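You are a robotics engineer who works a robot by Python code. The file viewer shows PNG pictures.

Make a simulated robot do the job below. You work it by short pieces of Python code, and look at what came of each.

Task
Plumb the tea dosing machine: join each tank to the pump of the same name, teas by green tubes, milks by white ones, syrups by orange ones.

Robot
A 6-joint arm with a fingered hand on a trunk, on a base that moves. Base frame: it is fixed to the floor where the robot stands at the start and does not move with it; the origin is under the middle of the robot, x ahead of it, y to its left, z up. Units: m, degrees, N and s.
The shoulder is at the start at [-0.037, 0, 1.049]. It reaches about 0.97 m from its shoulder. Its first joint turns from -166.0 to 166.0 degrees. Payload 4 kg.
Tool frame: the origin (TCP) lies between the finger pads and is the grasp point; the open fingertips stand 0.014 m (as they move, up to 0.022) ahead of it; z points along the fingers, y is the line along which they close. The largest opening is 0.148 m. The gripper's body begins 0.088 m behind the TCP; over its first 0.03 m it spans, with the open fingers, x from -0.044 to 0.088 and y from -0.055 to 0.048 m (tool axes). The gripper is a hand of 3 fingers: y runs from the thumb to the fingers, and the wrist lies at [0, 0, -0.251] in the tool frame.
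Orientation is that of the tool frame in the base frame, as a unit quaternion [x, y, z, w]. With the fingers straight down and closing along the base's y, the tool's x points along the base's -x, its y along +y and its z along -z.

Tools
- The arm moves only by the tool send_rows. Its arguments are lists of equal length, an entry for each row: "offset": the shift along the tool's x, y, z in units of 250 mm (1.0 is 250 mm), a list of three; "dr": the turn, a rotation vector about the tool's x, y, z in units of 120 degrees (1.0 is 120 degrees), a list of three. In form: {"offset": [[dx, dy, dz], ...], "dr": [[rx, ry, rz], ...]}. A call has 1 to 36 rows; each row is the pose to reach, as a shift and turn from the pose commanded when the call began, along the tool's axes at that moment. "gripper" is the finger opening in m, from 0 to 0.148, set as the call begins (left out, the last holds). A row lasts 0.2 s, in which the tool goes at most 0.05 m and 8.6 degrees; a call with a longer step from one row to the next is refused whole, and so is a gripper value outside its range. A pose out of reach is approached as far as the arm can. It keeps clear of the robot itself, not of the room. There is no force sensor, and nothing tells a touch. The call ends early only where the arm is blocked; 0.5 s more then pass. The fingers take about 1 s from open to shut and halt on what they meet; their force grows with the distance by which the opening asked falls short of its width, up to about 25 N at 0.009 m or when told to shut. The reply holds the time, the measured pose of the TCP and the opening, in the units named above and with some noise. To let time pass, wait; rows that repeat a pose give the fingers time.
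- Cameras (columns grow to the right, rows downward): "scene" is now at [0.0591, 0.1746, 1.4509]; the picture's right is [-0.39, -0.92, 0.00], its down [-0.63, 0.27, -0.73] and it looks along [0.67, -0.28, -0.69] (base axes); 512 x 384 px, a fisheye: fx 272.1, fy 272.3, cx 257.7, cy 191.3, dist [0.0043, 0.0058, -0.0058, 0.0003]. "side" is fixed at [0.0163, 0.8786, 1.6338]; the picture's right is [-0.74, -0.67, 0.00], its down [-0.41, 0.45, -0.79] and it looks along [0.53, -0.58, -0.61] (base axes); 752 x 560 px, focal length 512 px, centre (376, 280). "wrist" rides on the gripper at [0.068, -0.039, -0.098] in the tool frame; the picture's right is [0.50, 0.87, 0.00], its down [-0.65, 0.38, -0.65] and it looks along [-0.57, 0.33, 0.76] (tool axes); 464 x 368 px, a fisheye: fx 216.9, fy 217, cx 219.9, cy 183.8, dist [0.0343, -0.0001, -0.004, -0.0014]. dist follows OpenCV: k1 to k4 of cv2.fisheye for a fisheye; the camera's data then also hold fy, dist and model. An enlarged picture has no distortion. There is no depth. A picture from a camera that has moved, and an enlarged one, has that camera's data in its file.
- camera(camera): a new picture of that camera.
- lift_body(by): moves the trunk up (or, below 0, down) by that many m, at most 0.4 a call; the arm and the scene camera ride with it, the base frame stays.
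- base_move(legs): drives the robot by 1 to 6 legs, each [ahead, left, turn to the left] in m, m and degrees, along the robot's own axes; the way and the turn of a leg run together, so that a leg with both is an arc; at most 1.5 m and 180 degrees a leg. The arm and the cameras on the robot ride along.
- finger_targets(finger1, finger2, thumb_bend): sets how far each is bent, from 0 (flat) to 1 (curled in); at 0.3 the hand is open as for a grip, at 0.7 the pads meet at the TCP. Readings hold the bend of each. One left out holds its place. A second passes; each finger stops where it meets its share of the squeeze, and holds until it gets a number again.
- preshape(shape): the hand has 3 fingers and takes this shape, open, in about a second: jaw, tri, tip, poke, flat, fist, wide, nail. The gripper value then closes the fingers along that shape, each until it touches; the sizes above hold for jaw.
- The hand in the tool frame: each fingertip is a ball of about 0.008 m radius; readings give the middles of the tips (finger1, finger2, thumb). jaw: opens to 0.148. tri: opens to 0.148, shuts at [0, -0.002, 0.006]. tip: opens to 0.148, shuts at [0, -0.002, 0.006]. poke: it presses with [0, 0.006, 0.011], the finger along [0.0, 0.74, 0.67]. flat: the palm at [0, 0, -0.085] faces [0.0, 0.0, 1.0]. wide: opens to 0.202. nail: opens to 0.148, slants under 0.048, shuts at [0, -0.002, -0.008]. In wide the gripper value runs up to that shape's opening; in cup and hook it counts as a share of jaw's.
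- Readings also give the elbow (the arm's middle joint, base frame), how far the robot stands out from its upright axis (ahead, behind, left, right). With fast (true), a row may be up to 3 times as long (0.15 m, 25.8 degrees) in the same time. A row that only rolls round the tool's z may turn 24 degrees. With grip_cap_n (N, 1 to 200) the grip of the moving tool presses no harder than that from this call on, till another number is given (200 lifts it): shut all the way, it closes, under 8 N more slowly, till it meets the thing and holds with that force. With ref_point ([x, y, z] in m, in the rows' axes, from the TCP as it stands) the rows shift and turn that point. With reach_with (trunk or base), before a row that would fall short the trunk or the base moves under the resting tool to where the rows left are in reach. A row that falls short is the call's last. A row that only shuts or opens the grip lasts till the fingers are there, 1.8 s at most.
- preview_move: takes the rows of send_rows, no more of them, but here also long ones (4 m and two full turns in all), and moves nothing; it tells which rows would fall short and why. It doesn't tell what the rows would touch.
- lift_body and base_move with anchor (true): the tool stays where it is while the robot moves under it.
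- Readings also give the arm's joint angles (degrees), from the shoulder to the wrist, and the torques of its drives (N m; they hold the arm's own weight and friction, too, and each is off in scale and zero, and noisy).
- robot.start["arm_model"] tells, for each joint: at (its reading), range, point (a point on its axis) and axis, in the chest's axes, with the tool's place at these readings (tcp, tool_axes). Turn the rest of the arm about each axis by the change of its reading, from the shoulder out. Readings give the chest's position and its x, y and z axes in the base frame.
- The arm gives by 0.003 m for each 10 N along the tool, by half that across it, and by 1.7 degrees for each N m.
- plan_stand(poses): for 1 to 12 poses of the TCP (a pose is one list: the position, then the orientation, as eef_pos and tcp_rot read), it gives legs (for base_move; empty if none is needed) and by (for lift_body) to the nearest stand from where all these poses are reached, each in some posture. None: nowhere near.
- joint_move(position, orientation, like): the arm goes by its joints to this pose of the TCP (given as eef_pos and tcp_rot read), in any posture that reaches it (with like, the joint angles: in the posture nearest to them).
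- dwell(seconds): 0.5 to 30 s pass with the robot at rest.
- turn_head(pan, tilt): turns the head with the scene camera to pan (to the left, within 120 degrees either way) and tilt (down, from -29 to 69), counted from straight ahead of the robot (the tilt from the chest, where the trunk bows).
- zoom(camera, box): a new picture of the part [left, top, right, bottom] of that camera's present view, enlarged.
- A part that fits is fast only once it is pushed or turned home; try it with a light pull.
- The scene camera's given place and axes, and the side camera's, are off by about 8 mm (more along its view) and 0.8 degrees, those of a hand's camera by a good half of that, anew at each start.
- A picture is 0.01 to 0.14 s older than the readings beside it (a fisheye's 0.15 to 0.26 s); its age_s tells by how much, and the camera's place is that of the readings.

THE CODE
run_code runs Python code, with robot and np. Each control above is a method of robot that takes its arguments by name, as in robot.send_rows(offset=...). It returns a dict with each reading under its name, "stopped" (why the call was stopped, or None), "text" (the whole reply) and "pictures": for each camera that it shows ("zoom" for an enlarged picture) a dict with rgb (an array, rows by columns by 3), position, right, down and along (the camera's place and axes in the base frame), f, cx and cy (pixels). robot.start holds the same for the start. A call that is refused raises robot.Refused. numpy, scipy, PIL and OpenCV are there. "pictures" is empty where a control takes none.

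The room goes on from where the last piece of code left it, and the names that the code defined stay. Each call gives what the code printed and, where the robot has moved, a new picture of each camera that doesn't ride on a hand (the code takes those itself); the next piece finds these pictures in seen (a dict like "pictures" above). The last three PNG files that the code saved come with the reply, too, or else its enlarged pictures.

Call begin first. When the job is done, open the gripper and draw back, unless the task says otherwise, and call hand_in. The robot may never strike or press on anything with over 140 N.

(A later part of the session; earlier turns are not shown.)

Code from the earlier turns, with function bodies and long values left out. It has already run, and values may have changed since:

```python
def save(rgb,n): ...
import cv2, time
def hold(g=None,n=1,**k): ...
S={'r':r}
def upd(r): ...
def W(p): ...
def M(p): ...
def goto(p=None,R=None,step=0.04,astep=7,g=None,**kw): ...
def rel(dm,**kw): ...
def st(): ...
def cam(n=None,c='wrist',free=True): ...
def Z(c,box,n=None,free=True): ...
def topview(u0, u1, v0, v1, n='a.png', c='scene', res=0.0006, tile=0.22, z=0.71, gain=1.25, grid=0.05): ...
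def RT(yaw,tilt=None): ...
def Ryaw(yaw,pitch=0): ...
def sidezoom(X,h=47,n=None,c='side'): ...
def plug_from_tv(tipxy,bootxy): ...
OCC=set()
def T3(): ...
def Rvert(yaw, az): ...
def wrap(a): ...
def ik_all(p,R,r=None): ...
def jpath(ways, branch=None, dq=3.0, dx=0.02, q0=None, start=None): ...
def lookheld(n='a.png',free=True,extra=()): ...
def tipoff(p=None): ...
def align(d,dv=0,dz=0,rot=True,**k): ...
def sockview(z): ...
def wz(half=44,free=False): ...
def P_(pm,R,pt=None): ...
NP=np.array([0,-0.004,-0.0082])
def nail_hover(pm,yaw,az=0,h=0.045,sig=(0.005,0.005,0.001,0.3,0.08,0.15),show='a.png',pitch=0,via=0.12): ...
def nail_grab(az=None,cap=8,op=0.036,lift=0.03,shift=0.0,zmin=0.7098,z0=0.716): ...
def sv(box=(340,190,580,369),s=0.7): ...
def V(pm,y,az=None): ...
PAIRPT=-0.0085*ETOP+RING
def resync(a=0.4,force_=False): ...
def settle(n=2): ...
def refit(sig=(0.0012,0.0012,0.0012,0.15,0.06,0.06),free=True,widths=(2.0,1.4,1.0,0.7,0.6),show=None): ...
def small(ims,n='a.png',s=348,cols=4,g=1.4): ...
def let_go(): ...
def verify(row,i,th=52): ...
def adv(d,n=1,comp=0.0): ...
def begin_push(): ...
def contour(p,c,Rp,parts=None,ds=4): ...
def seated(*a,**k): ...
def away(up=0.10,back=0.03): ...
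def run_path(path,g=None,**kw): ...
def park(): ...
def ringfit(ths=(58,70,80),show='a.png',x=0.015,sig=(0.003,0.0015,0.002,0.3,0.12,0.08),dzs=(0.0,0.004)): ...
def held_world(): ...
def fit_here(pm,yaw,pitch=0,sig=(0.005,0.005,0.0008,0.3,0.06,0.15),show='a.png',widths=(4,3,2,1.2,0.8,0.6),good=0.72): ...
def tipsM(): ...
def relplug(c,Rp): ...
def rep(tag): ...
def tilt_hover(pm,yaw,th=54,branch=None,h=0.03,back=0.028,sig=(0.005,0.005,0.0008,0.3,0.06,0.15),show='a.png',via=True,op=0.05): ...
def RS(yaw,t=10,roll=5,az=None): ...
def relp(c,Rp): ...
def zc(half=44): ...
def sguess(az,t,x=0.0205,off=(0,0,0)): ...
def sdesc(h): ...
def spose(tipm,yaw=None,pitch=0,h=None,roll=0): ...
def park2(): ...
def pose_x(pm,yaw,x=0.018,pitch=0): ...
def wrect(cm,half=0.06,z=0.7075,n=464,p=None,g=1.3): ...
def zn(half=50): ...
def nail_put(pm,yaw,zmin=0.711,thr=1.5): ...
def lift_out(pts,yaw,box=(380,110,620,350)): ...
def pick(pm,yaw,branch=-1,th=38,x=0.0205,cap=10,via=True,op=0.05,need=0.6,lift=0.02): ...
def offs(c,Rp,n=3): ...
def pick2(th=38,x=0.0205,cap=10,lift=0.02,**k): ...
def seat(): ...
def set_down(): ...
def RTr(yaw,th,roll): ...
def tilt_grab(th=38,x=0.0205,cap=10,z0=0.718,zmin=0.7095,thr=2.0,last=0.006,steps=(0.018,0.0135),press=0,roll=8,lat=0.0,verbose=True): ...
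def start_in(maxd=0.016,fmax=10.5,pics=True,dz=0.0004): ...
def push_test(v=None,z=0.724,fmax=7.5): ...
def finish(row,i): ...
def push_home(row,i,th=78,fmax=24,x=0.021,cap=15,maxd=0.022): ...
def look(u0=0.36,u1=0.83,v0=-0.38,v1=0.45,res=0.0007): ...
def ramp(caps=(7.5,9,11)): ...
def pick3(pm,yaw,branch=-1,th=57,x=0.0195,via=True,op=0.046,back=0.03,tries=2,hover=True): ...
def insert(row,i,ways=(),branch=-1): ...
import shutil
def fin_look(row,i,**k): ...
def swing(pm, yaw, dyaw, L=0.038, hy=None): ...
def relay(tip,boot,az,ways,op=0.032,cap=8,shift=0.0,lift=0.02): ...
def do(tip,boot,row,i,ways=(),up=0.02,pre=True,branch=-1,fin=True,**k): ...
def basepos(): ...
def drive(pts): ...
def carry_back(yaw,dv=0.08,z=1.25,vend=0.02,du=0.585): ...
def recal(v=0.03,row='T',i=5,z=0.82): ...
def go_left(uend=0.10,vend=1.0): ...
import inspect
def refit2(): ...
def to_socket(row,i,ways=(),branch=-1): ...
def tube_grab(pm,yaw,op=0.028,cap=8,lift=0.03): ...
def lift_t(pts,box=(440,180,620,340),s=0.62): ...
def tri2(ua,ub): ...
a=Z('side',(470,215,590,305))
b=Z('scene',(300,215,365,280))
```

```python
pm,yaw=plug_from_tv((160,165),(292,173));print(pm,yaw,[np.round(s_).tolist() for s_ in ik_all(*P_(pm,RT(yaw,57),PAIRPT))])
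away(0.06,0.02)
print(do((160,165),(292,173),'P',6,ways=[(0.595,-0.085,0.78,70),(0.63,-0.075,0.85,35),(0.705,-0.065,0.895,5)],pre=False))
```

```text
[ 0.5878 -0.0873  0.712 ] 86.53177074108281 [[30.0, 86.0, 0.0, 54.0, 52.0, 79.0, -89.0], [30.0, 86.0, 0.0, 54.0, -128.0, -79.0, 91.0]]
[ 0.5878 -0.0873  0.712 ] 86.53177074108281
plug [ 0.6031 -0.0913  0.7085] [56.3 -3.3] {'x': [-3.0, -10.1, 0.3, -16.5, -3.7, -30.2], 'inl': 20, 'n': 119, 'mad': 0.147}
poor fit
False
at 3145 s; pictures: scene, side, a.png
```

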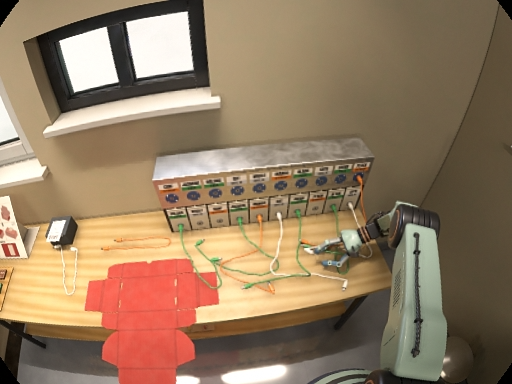

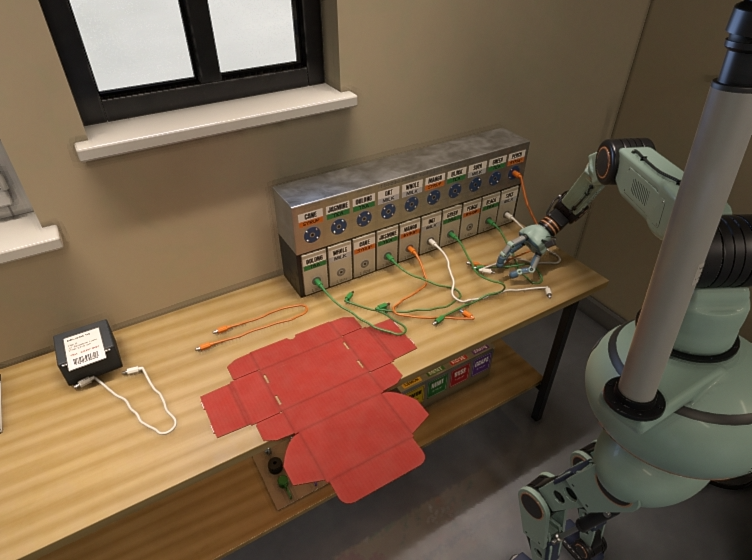

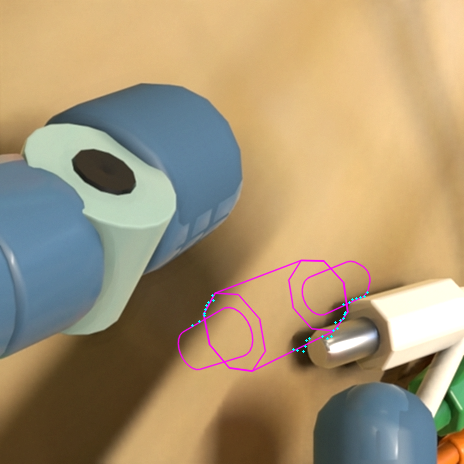

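```python
a=Z('side',(440,150,620,310));b=Z('scene',(280,170,400,290));w_=cam()
save(np.hstack([a['rgb'],cv2.resize(b['rgb'],(560,560))]),'a.png');save(w_['rgb'],'b.png');st()
```

```text
t 3144.6 M [ 0.5875 -0.1003  0.7522] q [31.5, 82.9, 0.0, 56.1, -129.0, -80.0, 91.4] w 0.0447 err [ 0.32  0.52 -0.12] [ 0.03 -0.02  0.07]
at 3145 s; pictures: a.png, b.png
```

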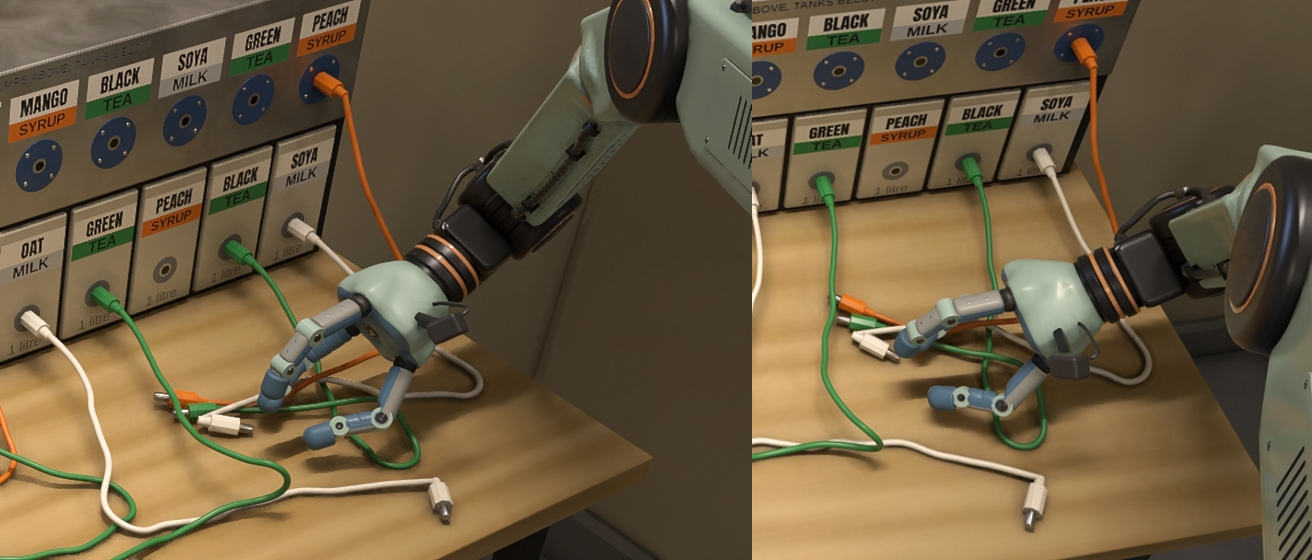

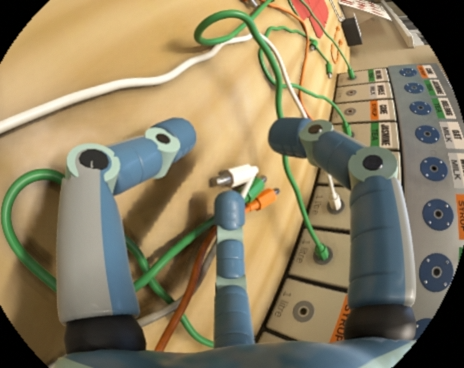

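```python
OCC.discard(('P',7));OCC.discard(('T',7))
S['az']=0;st0=V((0.545,-0.085,0.7115+0.046+0.06),92);q0=[s_ for s_ in ik_all(*st0) if s_[5]>0][0]
pm=np.array([0.5878,-0.0873,0.712]);d=M(Ryaw(86.5)[:,0])
path,Q=jpath([P_(pm+[0,0,0.11]-0.03*d*1.5,RT(86.5,57),PAIRPT)],-1,3.5,0.025,q0=q0,start=st0)
print(Q.round())
for p,R in path[::2]: print(M(p).round(3),M(R[:,2]).round(2),M(p+R@[0.068,-0.039,-0.098]).round(3))
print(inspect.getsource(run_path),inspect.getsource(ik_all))
```

```text
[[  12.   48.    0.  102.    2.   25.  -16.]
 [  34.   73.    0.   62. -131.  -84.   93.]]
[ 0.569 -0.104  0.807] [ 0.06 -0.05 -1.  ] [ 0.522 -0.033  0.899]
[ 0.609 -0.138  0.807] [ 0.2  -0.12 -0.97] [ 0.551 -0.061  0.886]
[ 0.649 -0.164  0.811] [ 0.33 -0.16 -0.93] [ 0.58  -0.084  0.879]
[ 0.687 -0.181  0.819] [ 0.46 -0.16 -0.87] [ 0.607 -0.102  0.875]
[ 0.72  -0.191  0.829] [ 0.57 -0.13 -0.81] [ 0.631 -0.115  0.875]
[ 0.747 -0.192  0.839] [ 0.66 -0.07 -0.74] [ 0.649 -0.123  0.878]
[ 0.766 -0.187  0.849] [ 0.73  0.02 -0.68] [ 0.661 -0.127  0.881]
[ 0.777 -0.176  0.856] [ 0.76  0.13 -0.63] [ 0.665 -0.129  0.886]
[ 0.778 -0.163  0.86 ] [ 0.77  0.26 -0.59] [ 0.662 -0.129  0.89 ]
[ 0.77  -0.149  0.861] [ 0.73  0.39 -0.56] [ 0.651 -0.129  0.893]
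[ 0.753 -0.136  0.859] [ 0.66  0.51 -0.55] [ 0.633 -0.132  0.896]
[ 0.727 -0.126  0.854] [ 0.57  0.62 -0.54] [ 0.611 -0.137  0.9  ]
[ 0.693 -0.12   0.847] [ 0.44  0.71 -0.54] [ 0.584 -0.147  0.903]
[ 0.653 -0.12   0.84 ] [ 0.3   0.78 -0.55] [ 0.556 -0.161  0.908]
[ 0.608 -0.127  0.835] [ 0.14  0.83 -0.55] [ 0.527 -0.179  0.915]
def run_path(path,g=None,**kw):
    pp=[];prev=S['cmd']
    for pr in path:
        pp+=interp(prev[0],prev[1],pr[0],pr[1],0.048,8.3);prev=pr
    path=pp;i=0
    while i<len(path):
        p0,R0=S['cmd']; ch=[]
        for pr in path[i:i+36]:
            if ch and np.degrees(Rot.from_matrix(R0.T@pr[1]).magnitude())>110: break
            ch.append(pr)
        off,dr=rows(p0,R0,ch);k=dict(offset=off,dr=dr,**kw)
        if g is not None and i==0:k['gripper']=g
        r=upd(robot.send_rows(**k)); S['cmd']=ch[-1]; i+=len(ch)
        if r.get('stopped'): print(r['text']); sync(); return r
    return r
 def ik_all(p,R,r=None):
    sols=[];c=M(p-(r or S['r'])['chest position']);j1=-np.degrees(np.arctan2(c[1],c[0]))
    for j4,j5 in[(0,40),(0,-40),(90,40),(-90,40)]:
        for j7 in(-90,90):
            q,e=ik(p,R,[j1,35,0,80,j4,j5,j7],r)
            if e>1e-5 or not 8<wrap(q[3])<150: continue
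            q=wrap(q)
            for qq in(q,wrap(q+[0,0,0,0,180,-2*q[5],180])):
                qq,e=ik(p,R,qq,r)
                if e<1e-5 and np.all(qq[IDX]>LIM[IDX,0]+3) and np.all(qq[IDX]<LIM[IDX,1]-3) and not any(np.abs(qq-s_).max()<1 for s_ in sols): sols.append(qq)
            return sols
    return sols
at 3145 s; pictures: none, as the robot has not moved
```

```python
HP=np.array([[0.04,0,0.014],[-0.04,0,0.014],[0,0.04,0.014],[0,-0.04,0.014],[0.075,-0.045,-0.10],[0.06,0,-0.06],[-0.06,0,-0.06],[0,0.06,-0.06],[0,-0.06,-0.06]])
def sweep(path): return np.array([[M(p+R@h) for h in HP] for p,R in path])
def bulge(ways,path):
    # how far the TCP strays from the straight lines between the way points while the hand is low over the table
    P=[S['cmd'][0]]+[w[0] for w in ways];sw=sweep(path);out=0
    for (p,R),s in zip(path,sw):
        if not np.any(((s[:,0]>0.52)&(s[:,2]<0.97))|((s[:,0]>0.74)&(s[:,2]<1.2))|((s[:,0]>0.38)&(s[:,2]<0.76))): continue
        d=min(np.linalg.norm(p-(a+(b-a)*np.clip((p-a)@(b-a)/max((b-a)@(b-a),1e-9),0,1))) for a,b in zip(P[:-1],P[1:]));out=max(out,d)
    return out
def jfollow(ways,branch=None,dq=3.0,dx=0.02,zmin=None,umax=None,tol=0.03,**kw):
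    path,Q=jpath(ways,branch,dq,dx);P=np.array([M(p+R@[0,0,0.035]) for p,R in path])
    if (zmin and P[:,2].min()<zmin) or (umax and P[:,0].max()>umax): raise RuntimeError('path leaves the room: %s %s'%(P.min(0),P.max(0)))
    bl=bulge(ways,path)
    if bl>tol: raise RuntimeError('path bulges %.3f near the machine'%bl)
    r=run_path(path,**kw);d=np.abs(np.array(S['r']['joint angles'])-Q[-1]).max()
    if d>15: print('POSTURE differs',S['r']['joint angles'],Q[-1].round(1))
    return r
def clear_out(z=1.04,u=0.50):
    # straight up (after backing off, if near the face), then back
    p,R=S['cmd'];m=M(p);path=[]
    if m[0]>0.70 and m[2]<0.95: m=m+[-0.03,0,0.02];path.append((W(m),R))
    if m[2]<z:
        a=m.copy();a[2]=z;a[0]=max(min(m[0],u),m[0]-0.4*(z-m[2]))
        for t in np.linspace(0,1,int(np.linalg.norm(a-m)/0.03)+2)[1:]: path.append((W(m+(a-m)*t),R))
    if path: jfollow(path,None,dq=3.8,dx=0.04)
def low(path):
    s=sweep(path).reshape(-1,3);return bool(np.any(((s[:,0]>0.52)&(s[:,2]<0.97))|((s[:,0]>0.72)&(s[:,2]<1.25))|(s[:,2]<0.80)))
def stage(pm,R,pt,branch,z=1.04):
    # get into the wanted posture in free air above/in front of pm
    for du,zz in[(0,z),(-0.06,z),(-0.12,z),(-0.12,z+0.06),(-0.2,z+0.06)]:
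        g=P_((max(0.36,min(pm[0],0.58)+du),pm[1],zz),R,pt)
        for mid in([],[(W((0.44,M(S['cmd'][0])[1],1.1)),S['cmd'][1])],[(W((0.38,M(S['cmd'][0])[1],1.12)),S['cmd'][1])]):
            try: path,Q=jpath(mid+[g],[None]*len(mid)+[branch],3.8,0.035)
            except RuntimeError: continue
            if not low(path[2:] or path): return jfollow(mid+[g],[None]*len(mid)+[branch],dq=3.8,dx=0.035,tol=1)
    raise RuntimeError('no safe staging')
def look(u0=0.36,u1=0.83,v0=-0.38,v1=0.45,res=0.0007):
    clear_out();stage((0.48,-0.38,1.07),RT(0,15),np.zeros(3),1,z=1.07);settle();topview(u0,u1,v0,v1,res=res)
look()
```

```text
at 3157 s; pictures: scene, side, a.png
```

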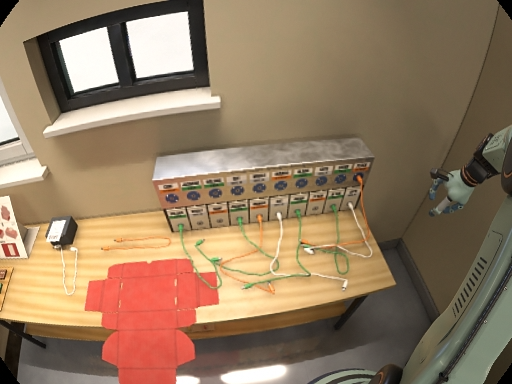

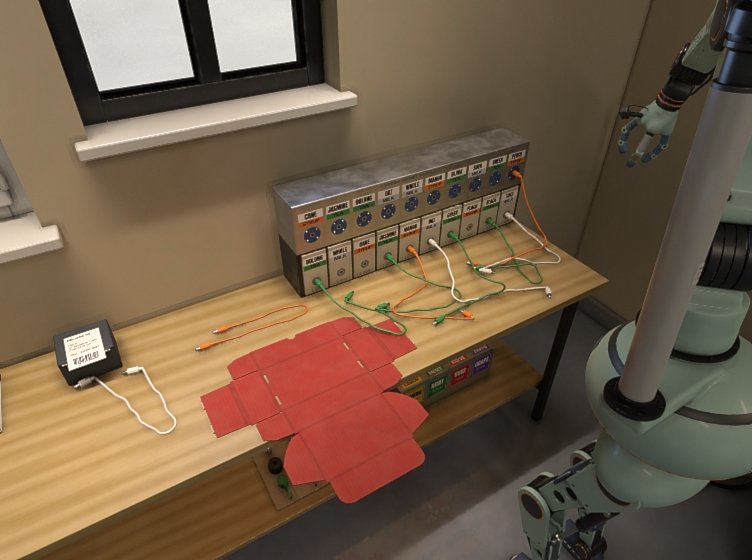

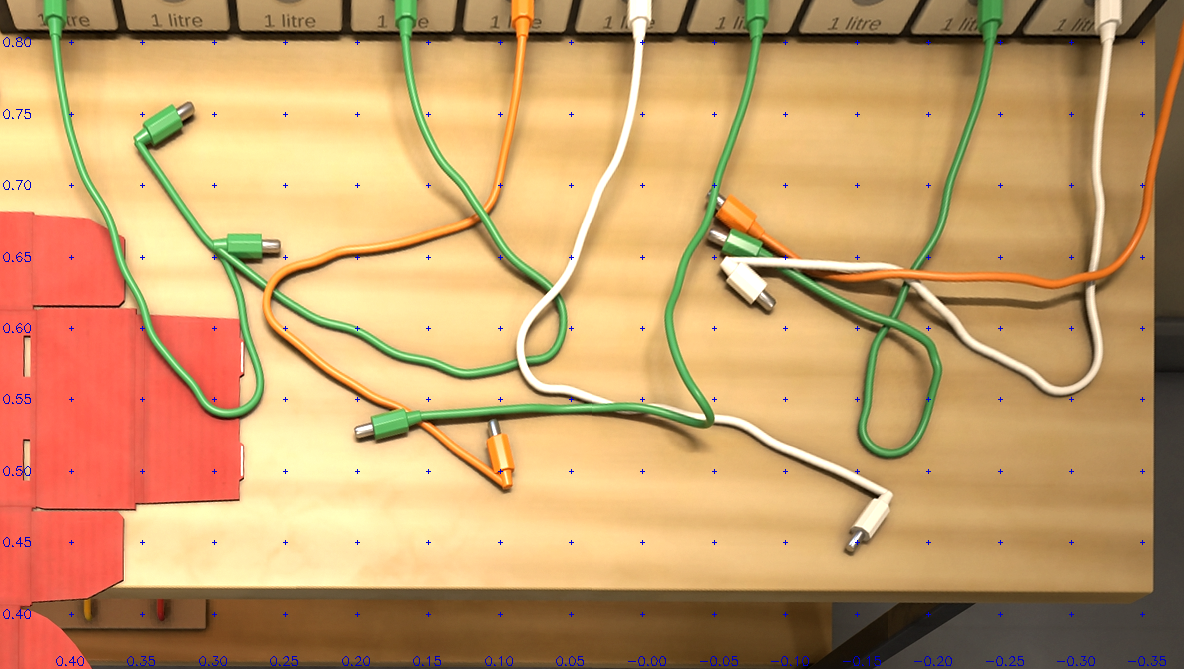

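```python
S['az']=0;upd(robot.preshape(shape='nail'));upd(hold(0.04,n=1))
pm=np.array([0.628,-0.225,0.73]);stage(pm,Rvert(90,0),NP,1)
jfollow([V((0.60,-0.225,0.90),90),V(pm+[0,0,0.055],90)],1,dq=3,dx=0.025);settle(2);st()
p=cam();sd=Z('side',(490,215,580,283))
ims=[]
for z in(0.72,0.735):
    ims.append(wrect(pm,0.06,z,n=348,p=p,g=1.5));ims.append(wrect(pm,0.06,z,n=348,p=sd,g=1.5))
save(np.hstack(ims),'a.png')
```

```text
t 3166.7 M [ 0.6322 -0.2272  0.7757] q [22.7, 64.9, 0.0, 68.2, 2.8, 42.4, -24.5] w 0.0401 err [ 0.1  -1.34 -0.66] [-0.01  0.1  -0.02]
at 3167 s; pictures: scene, side, a.png
```

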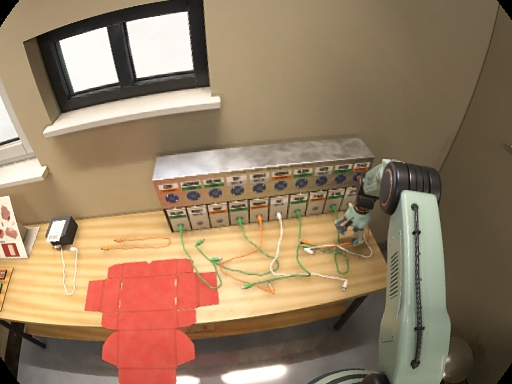

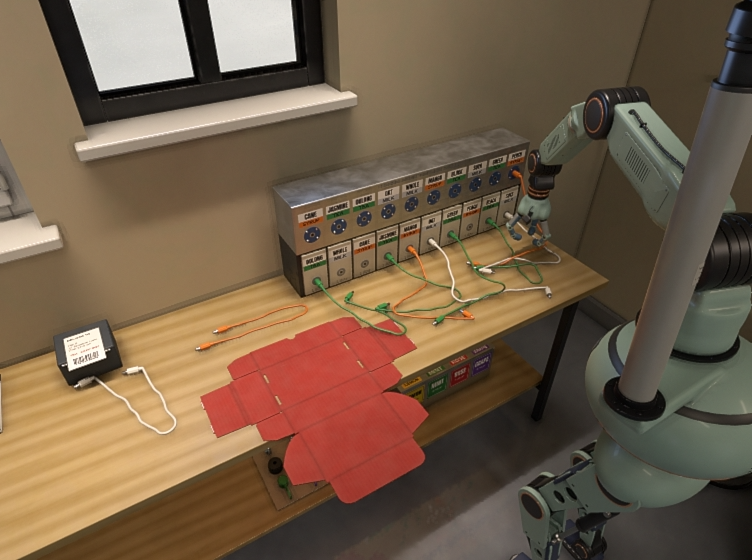

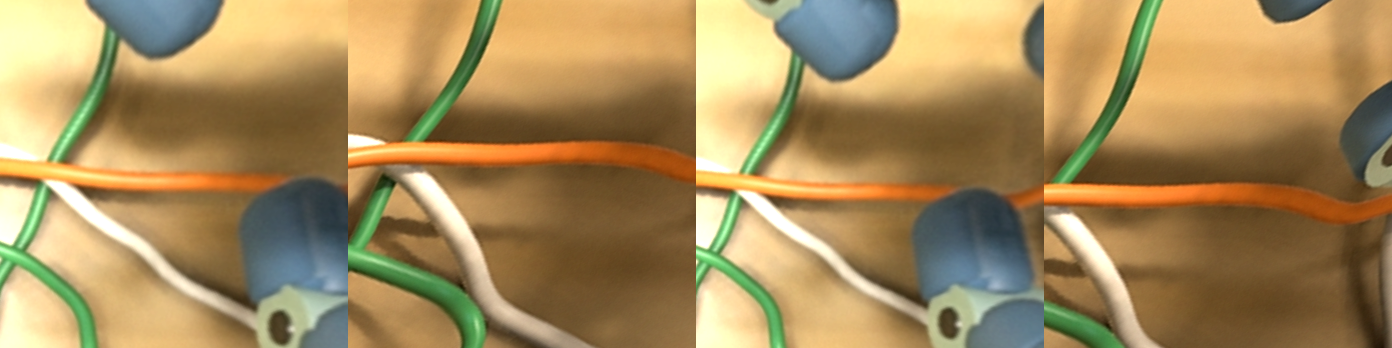

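```python
pm=np.array([0.6225,-0.232,0.7325]);upd(hold(0.03,n=1,grip_cap_n=6));goto(*V(pm+[0,0,0.02],90),step=0.01);goto(*V(pm,90),step=0.006);upd(hold(n=1));upd(hold(0.0,n=1));upd(hold(n=2));print(S['r']['width'],T3())
lift_t([(0.635,-0.275,0.755,88),(0.64,-0.30,0.80,85),(0.645,-0.29,0.88,85)],box=(450,190,610,310),s=0.62)
```

```text
0.0021 [[-4.5, -9.3, -6.3], [-5.1, 9.8, -7.4], [9.3, -1.0, -7.5]]
0.0018 0.0018 0.0018
at 3180 s; pictures: scene, side, a.png
```

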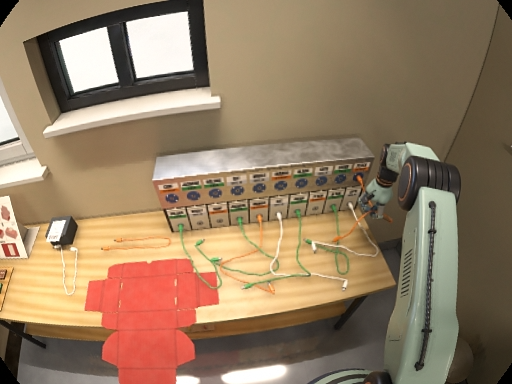

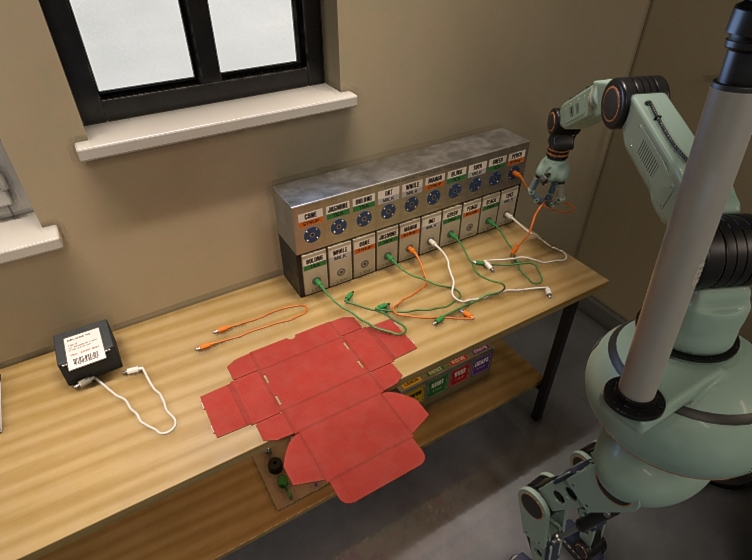

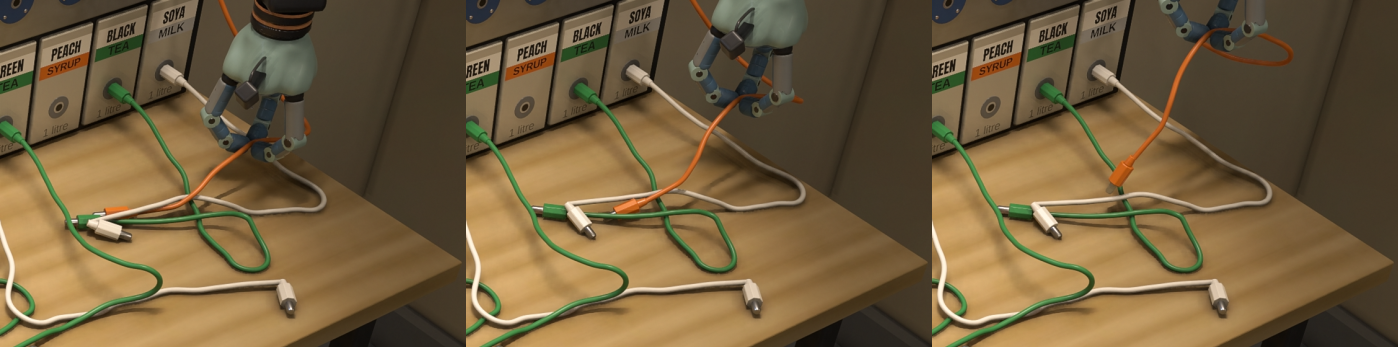

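```python
lift_t([(0.66,-0.25,0.90,70),(0.675,-0.205,0.895,55),(0.67,-0.21,0.86,55)],box=(440,180,600,300),s=0.62)
shutil.copy('a.png','b.png');a=Z('side',(450,200,550,275));b=Z('scene',(295,205,355,265));save(np.hstack([a['rgb'],cv2.resize(b['rgb'],(747,560))]),'a.png')
```

```text
0.0018 0.0018 0.0018
at 3189 s; pictures: scene, side, b.png, a.png
```

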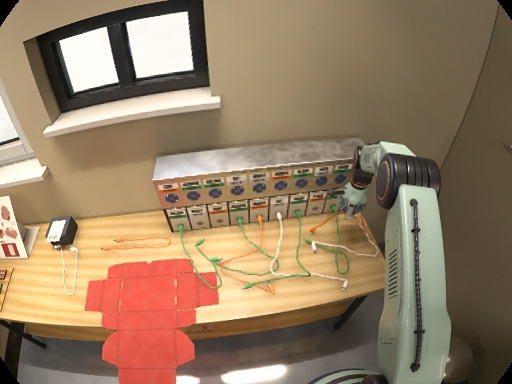

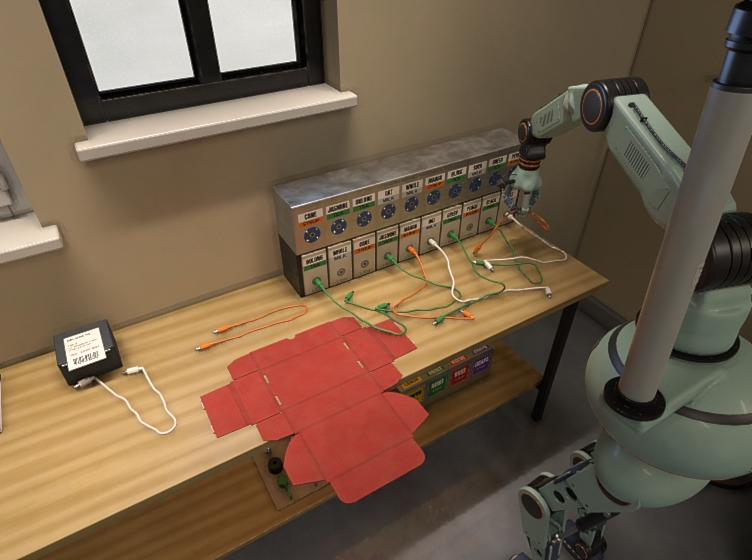

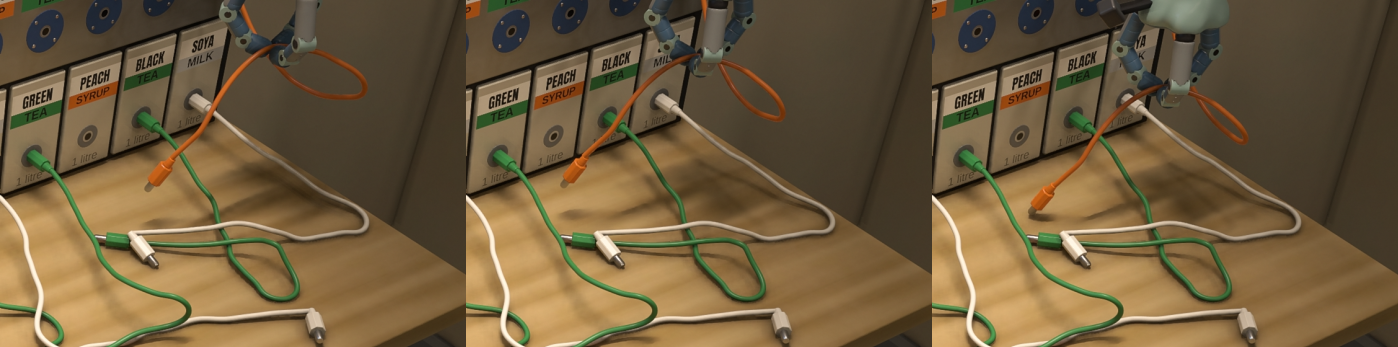

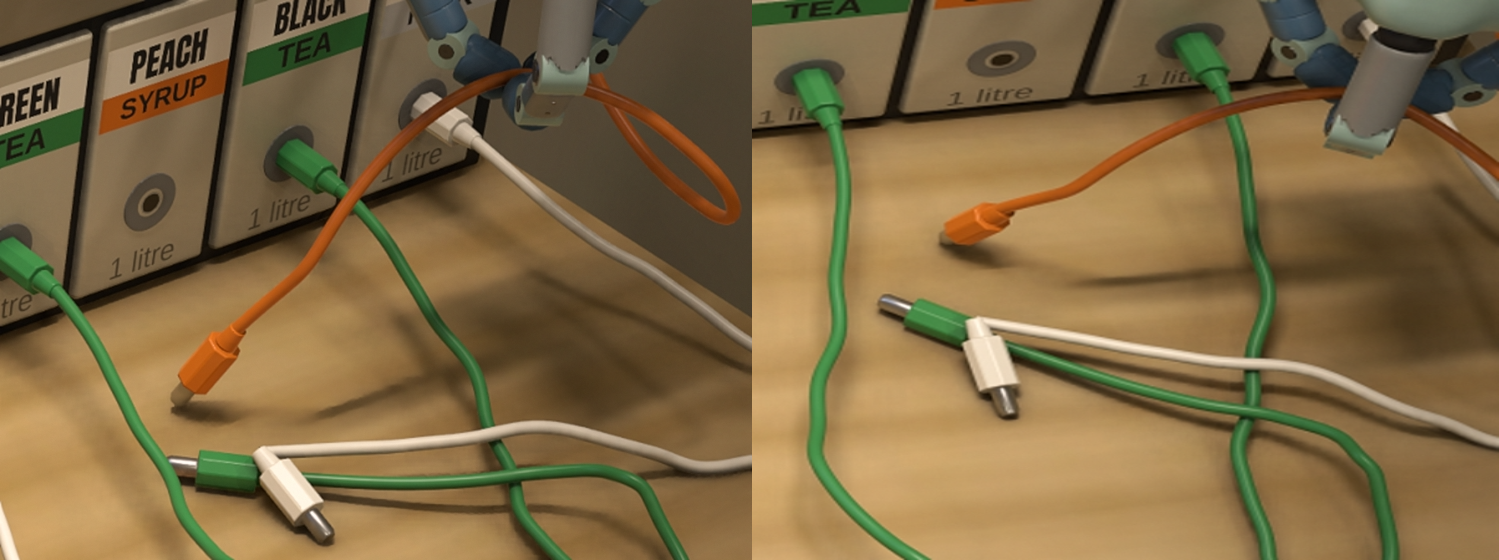

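```python
lift_t([(0.655,-0.235,0.82,55),(0.635,-0.265,0.775,52),(0.625,-0.285,0.742,50)],box=(450,190,610,310),s=0.62);shutil.copy('a.png','b.png')
upd(hold(0.05,n=4));rel((0,0,0.03),step=0.006);save(sv((470,190,610,295),0.8),'c.png');rel((0,0,0.04),step=0.01)
```

```text
0.0021 0.0021 0.0021
at 3199 s; pictures: scene, side, a.png, b.png, c.png
```

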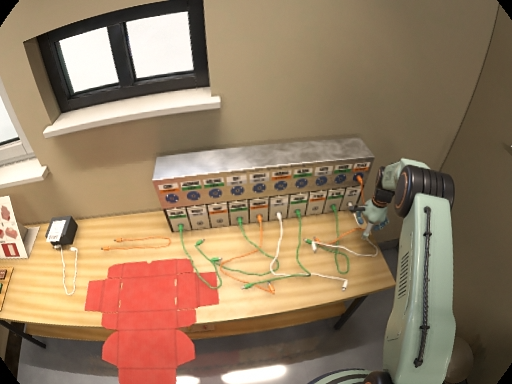

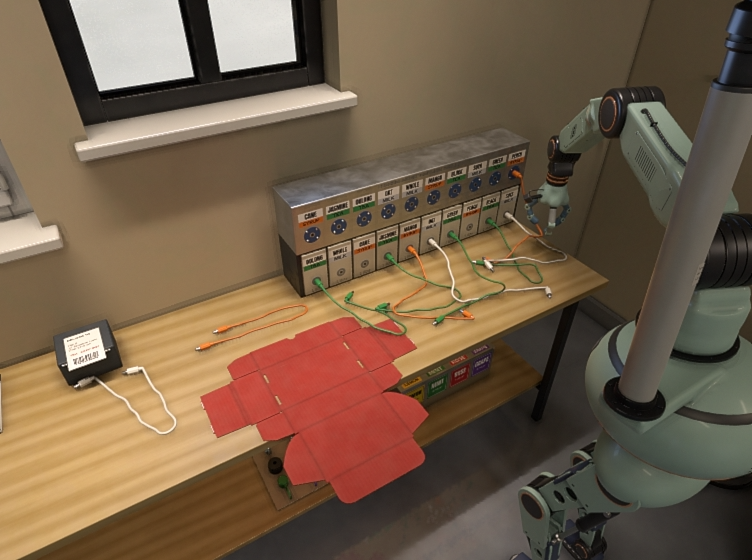

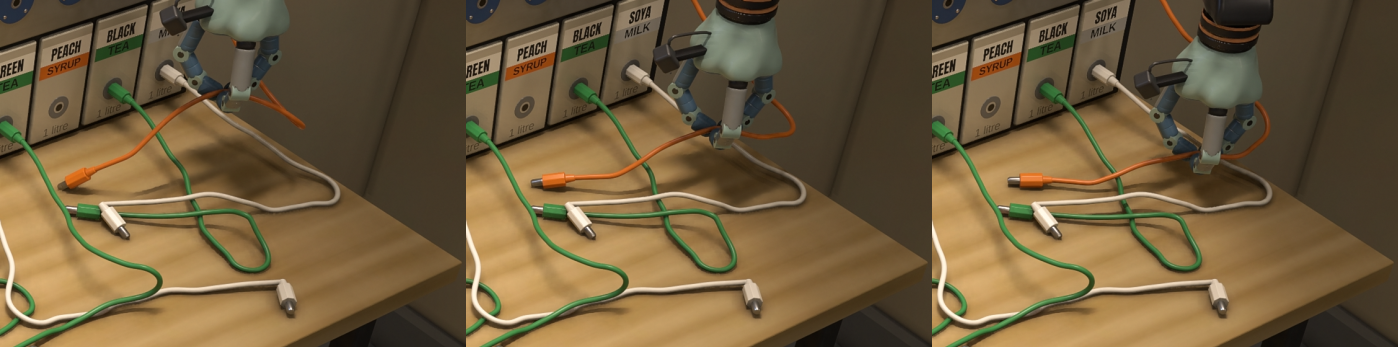

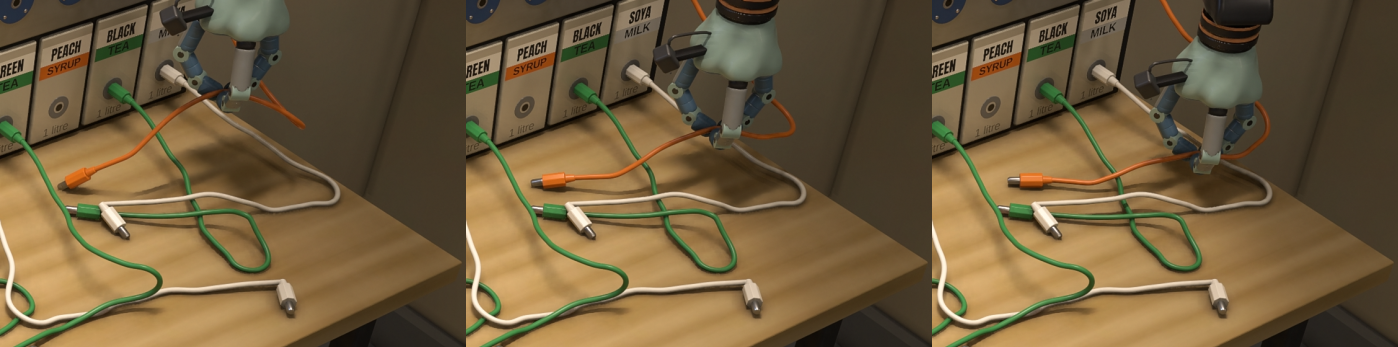

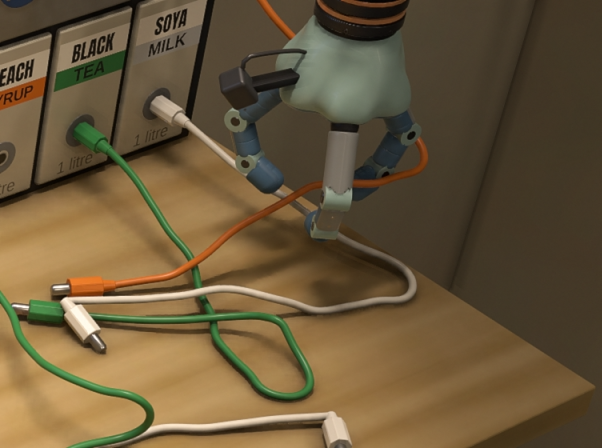

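```python
a=Z('side',(470,185,590,275));b=Z('scene',(305,190,395,265));save(np.hstack([a['rgb'],cv2.resize(b['rgb'],(560,560))]),'a.png');save(cam()['rgb'],'b.png')
```

```text
at 3199 s; pictures: a.png, b.png
```

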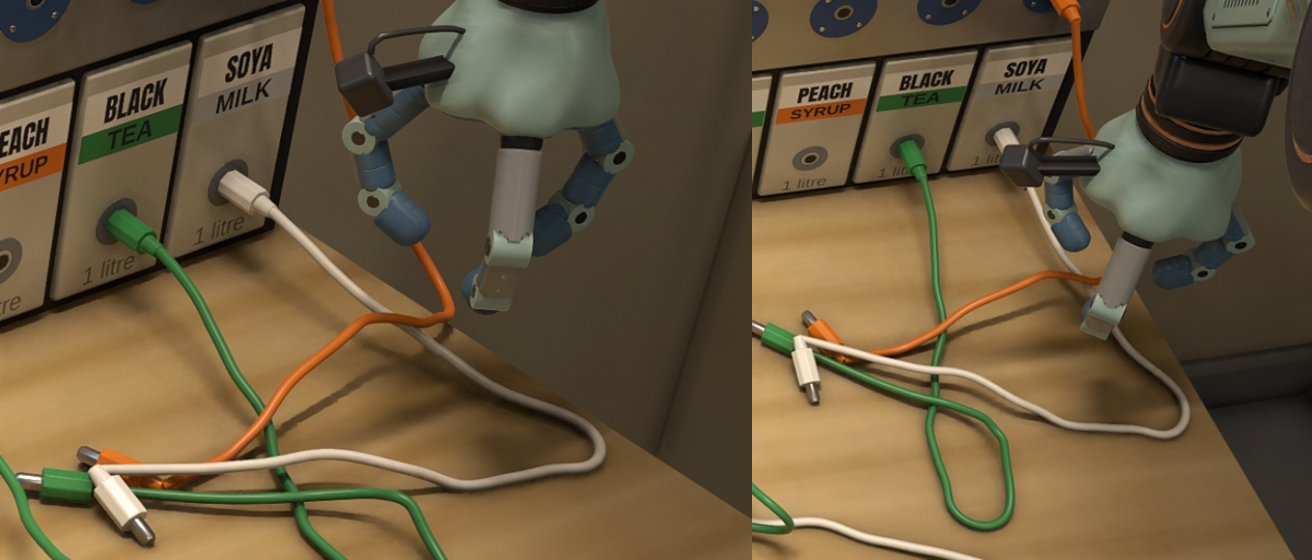

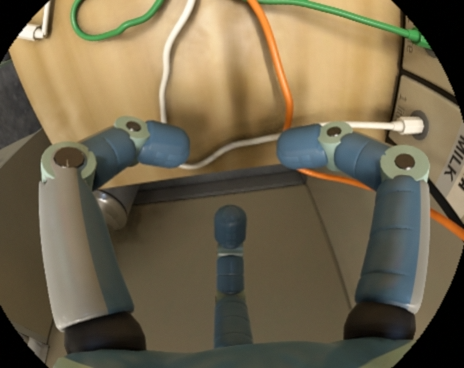

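```python
look(0.40,0.83,-0.40,0.12,0.0005)
```

```text
at 3204 s; pictures: scene, side, a.png
```

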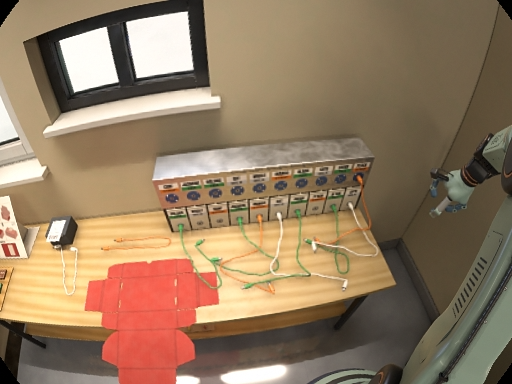

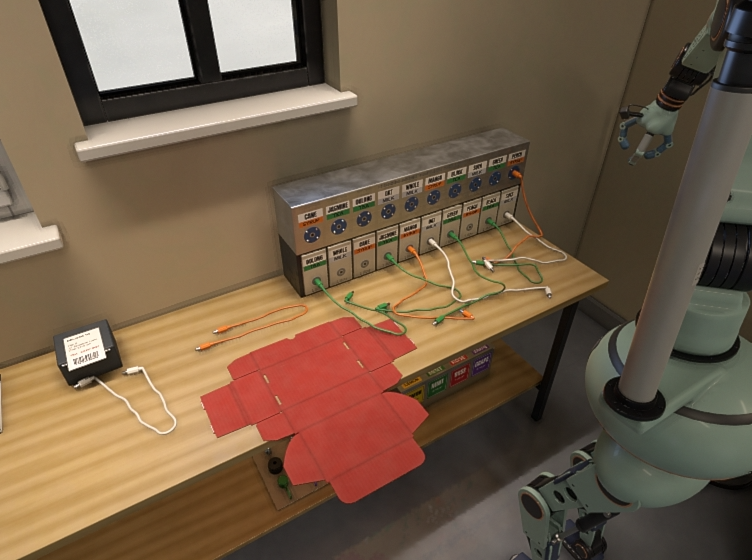

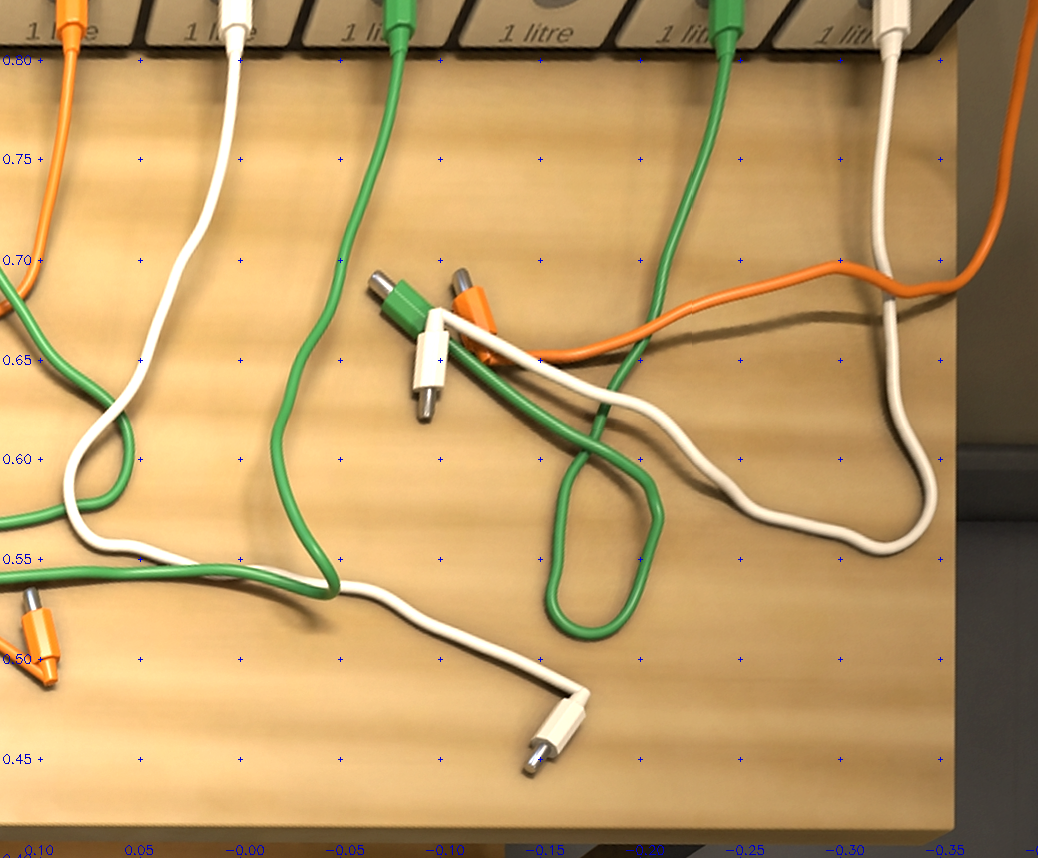

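```python
def tube_hover(pm,yaw,az=0,zs=(0.71,0.725),h=0.055):
    S['az']=az;pm=np.array(pm,float)
    if S['r']['shape']!='nail': upd(robot.preshape(shape='nail'))
    upd(hold(0.04,n=1));clear_out();stage(pm,Rvert(yaw,az),NP,1)
    jfollow([V((min(pm[0],0.62),pm[1],0.90),yaw),V(pm+[0,0,h],yaw)],1,dq=3,dx=0.025);settle(2)
    p=cam();sd=sidezoom(W(pm),45);sd=sd if isinstance(sd,dict) else None;ims=[]
    for z in zs: ims+=[wrect(pm,0.06,z,n=348,p=p,g=1.5),wrect(pm,0.06,z,n=348,p=sd,g=1.5)]
    save(np.hstack(ims),'a.png')
tube_hover((0.597,-0.232,0.715),45)
```

```text
at 3210 s; pictures: scene, side, a.png
```

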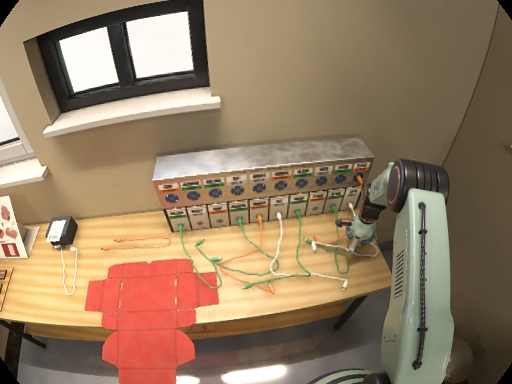

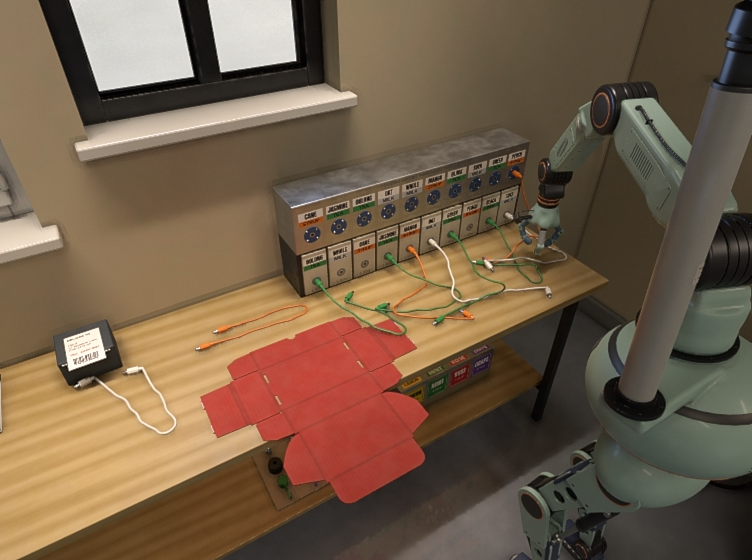

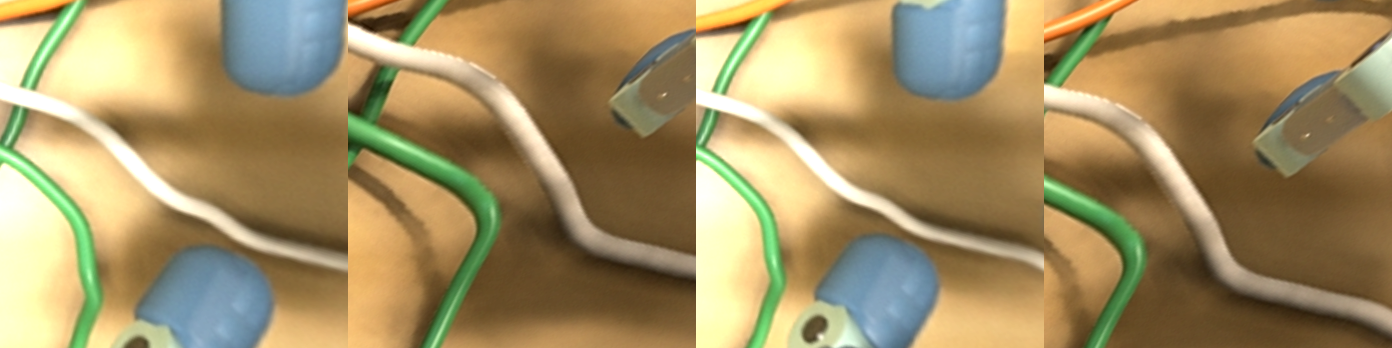

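```python
def tube_pinch(pm,yaw,op=0.028,cap=6):
    pm=np.array(pm,float);upd(hold(op,n=1,grip_cap_n=cap));goto(*V(pm+[0,0,0.022],yaw),step=0.01,astep=5);goto(*V(pm,yaw),step=0.005);upd(hold(n=1));upd(hold(0.0,n=1));upd(hold(n=2));print(S['r']['width'],T3())
tube_pinch((0.586,-0.235,0.7155),55)
lift_t([(0.585,-0.232,0.76,55),(0.575,-0.215,0.83,62),(0.555,-0.20,0.885,80)],box=(460,200,620,320),s=0.62)
```

```text
0.0025 [[-5.9, -9.6, -5.1], [-5.6, 9.7, -7.1], [9.1, -0.2, -7.6]]
0.0027 0.0027 0.0027
at 3223 s; pictures: scene, side, a.png
```

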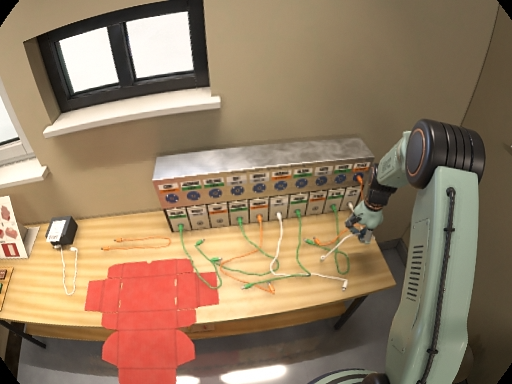

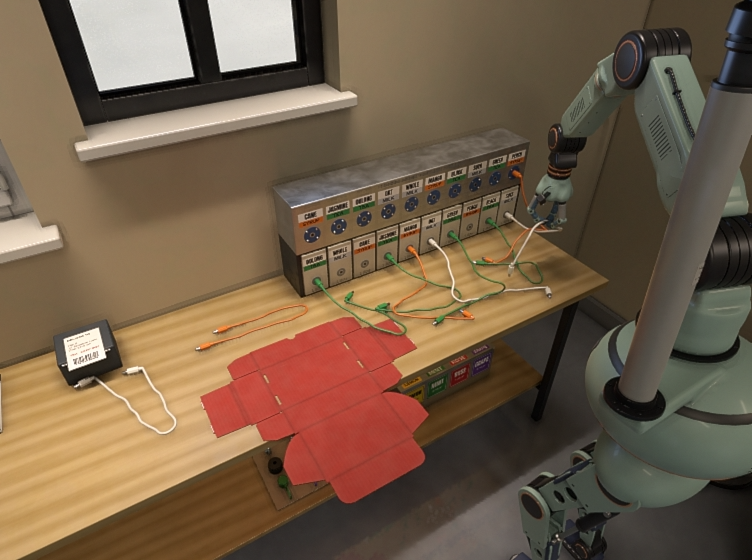

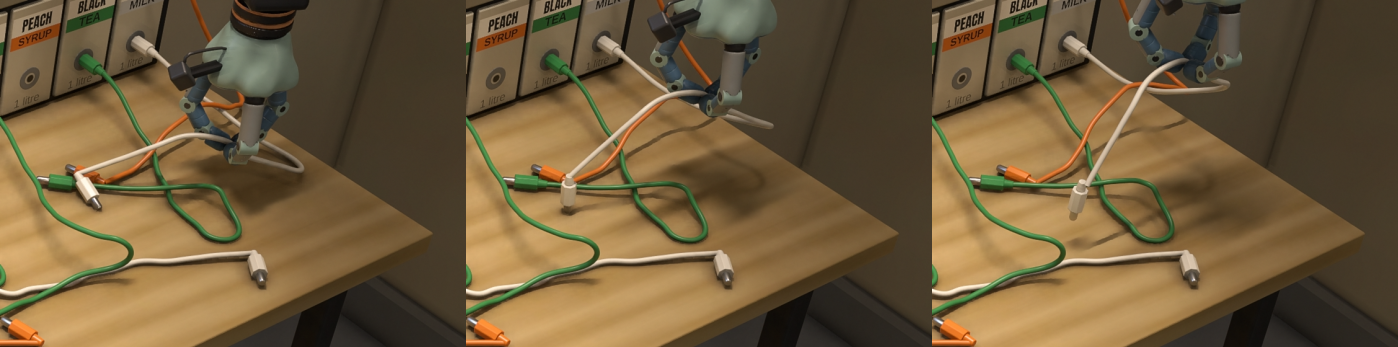

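```python
def tube_release(yaw):
    d=-M(Ryaw(yaw+(90 if S['az']==0 else -90))[:,0])
    for w in (0.02,0.04,0.06,0.075):
        p,R=S['cmd'];run_path([(p+W(d*0.008+[0,0,0.005]),R)]*2,g=w)
    upd(hold(n=2));rel(-d*0.02+[0,0,0.012],step=0.008);rel((0,0,0.04),step=0.01)
lift_t([(0.57,-0.19,0.885,85),(0.57,-0.205,0.853,85),(0.57,-0.24,0.81,85),(0.57,-0.265,0.765,85),(0.57,-0.272,0.722,85)],box=(460,200,620,320),s=0.62);shutil.copy('a.png','b.png')
tube_release(85);save(sv((470,200,610,305),0.8),'c.png')
```

```text
0.0029 0.0029 0.0029 0.0029 0.0029
at 3242 s; pictures: scene, side, a.png, b.png, c.png
```

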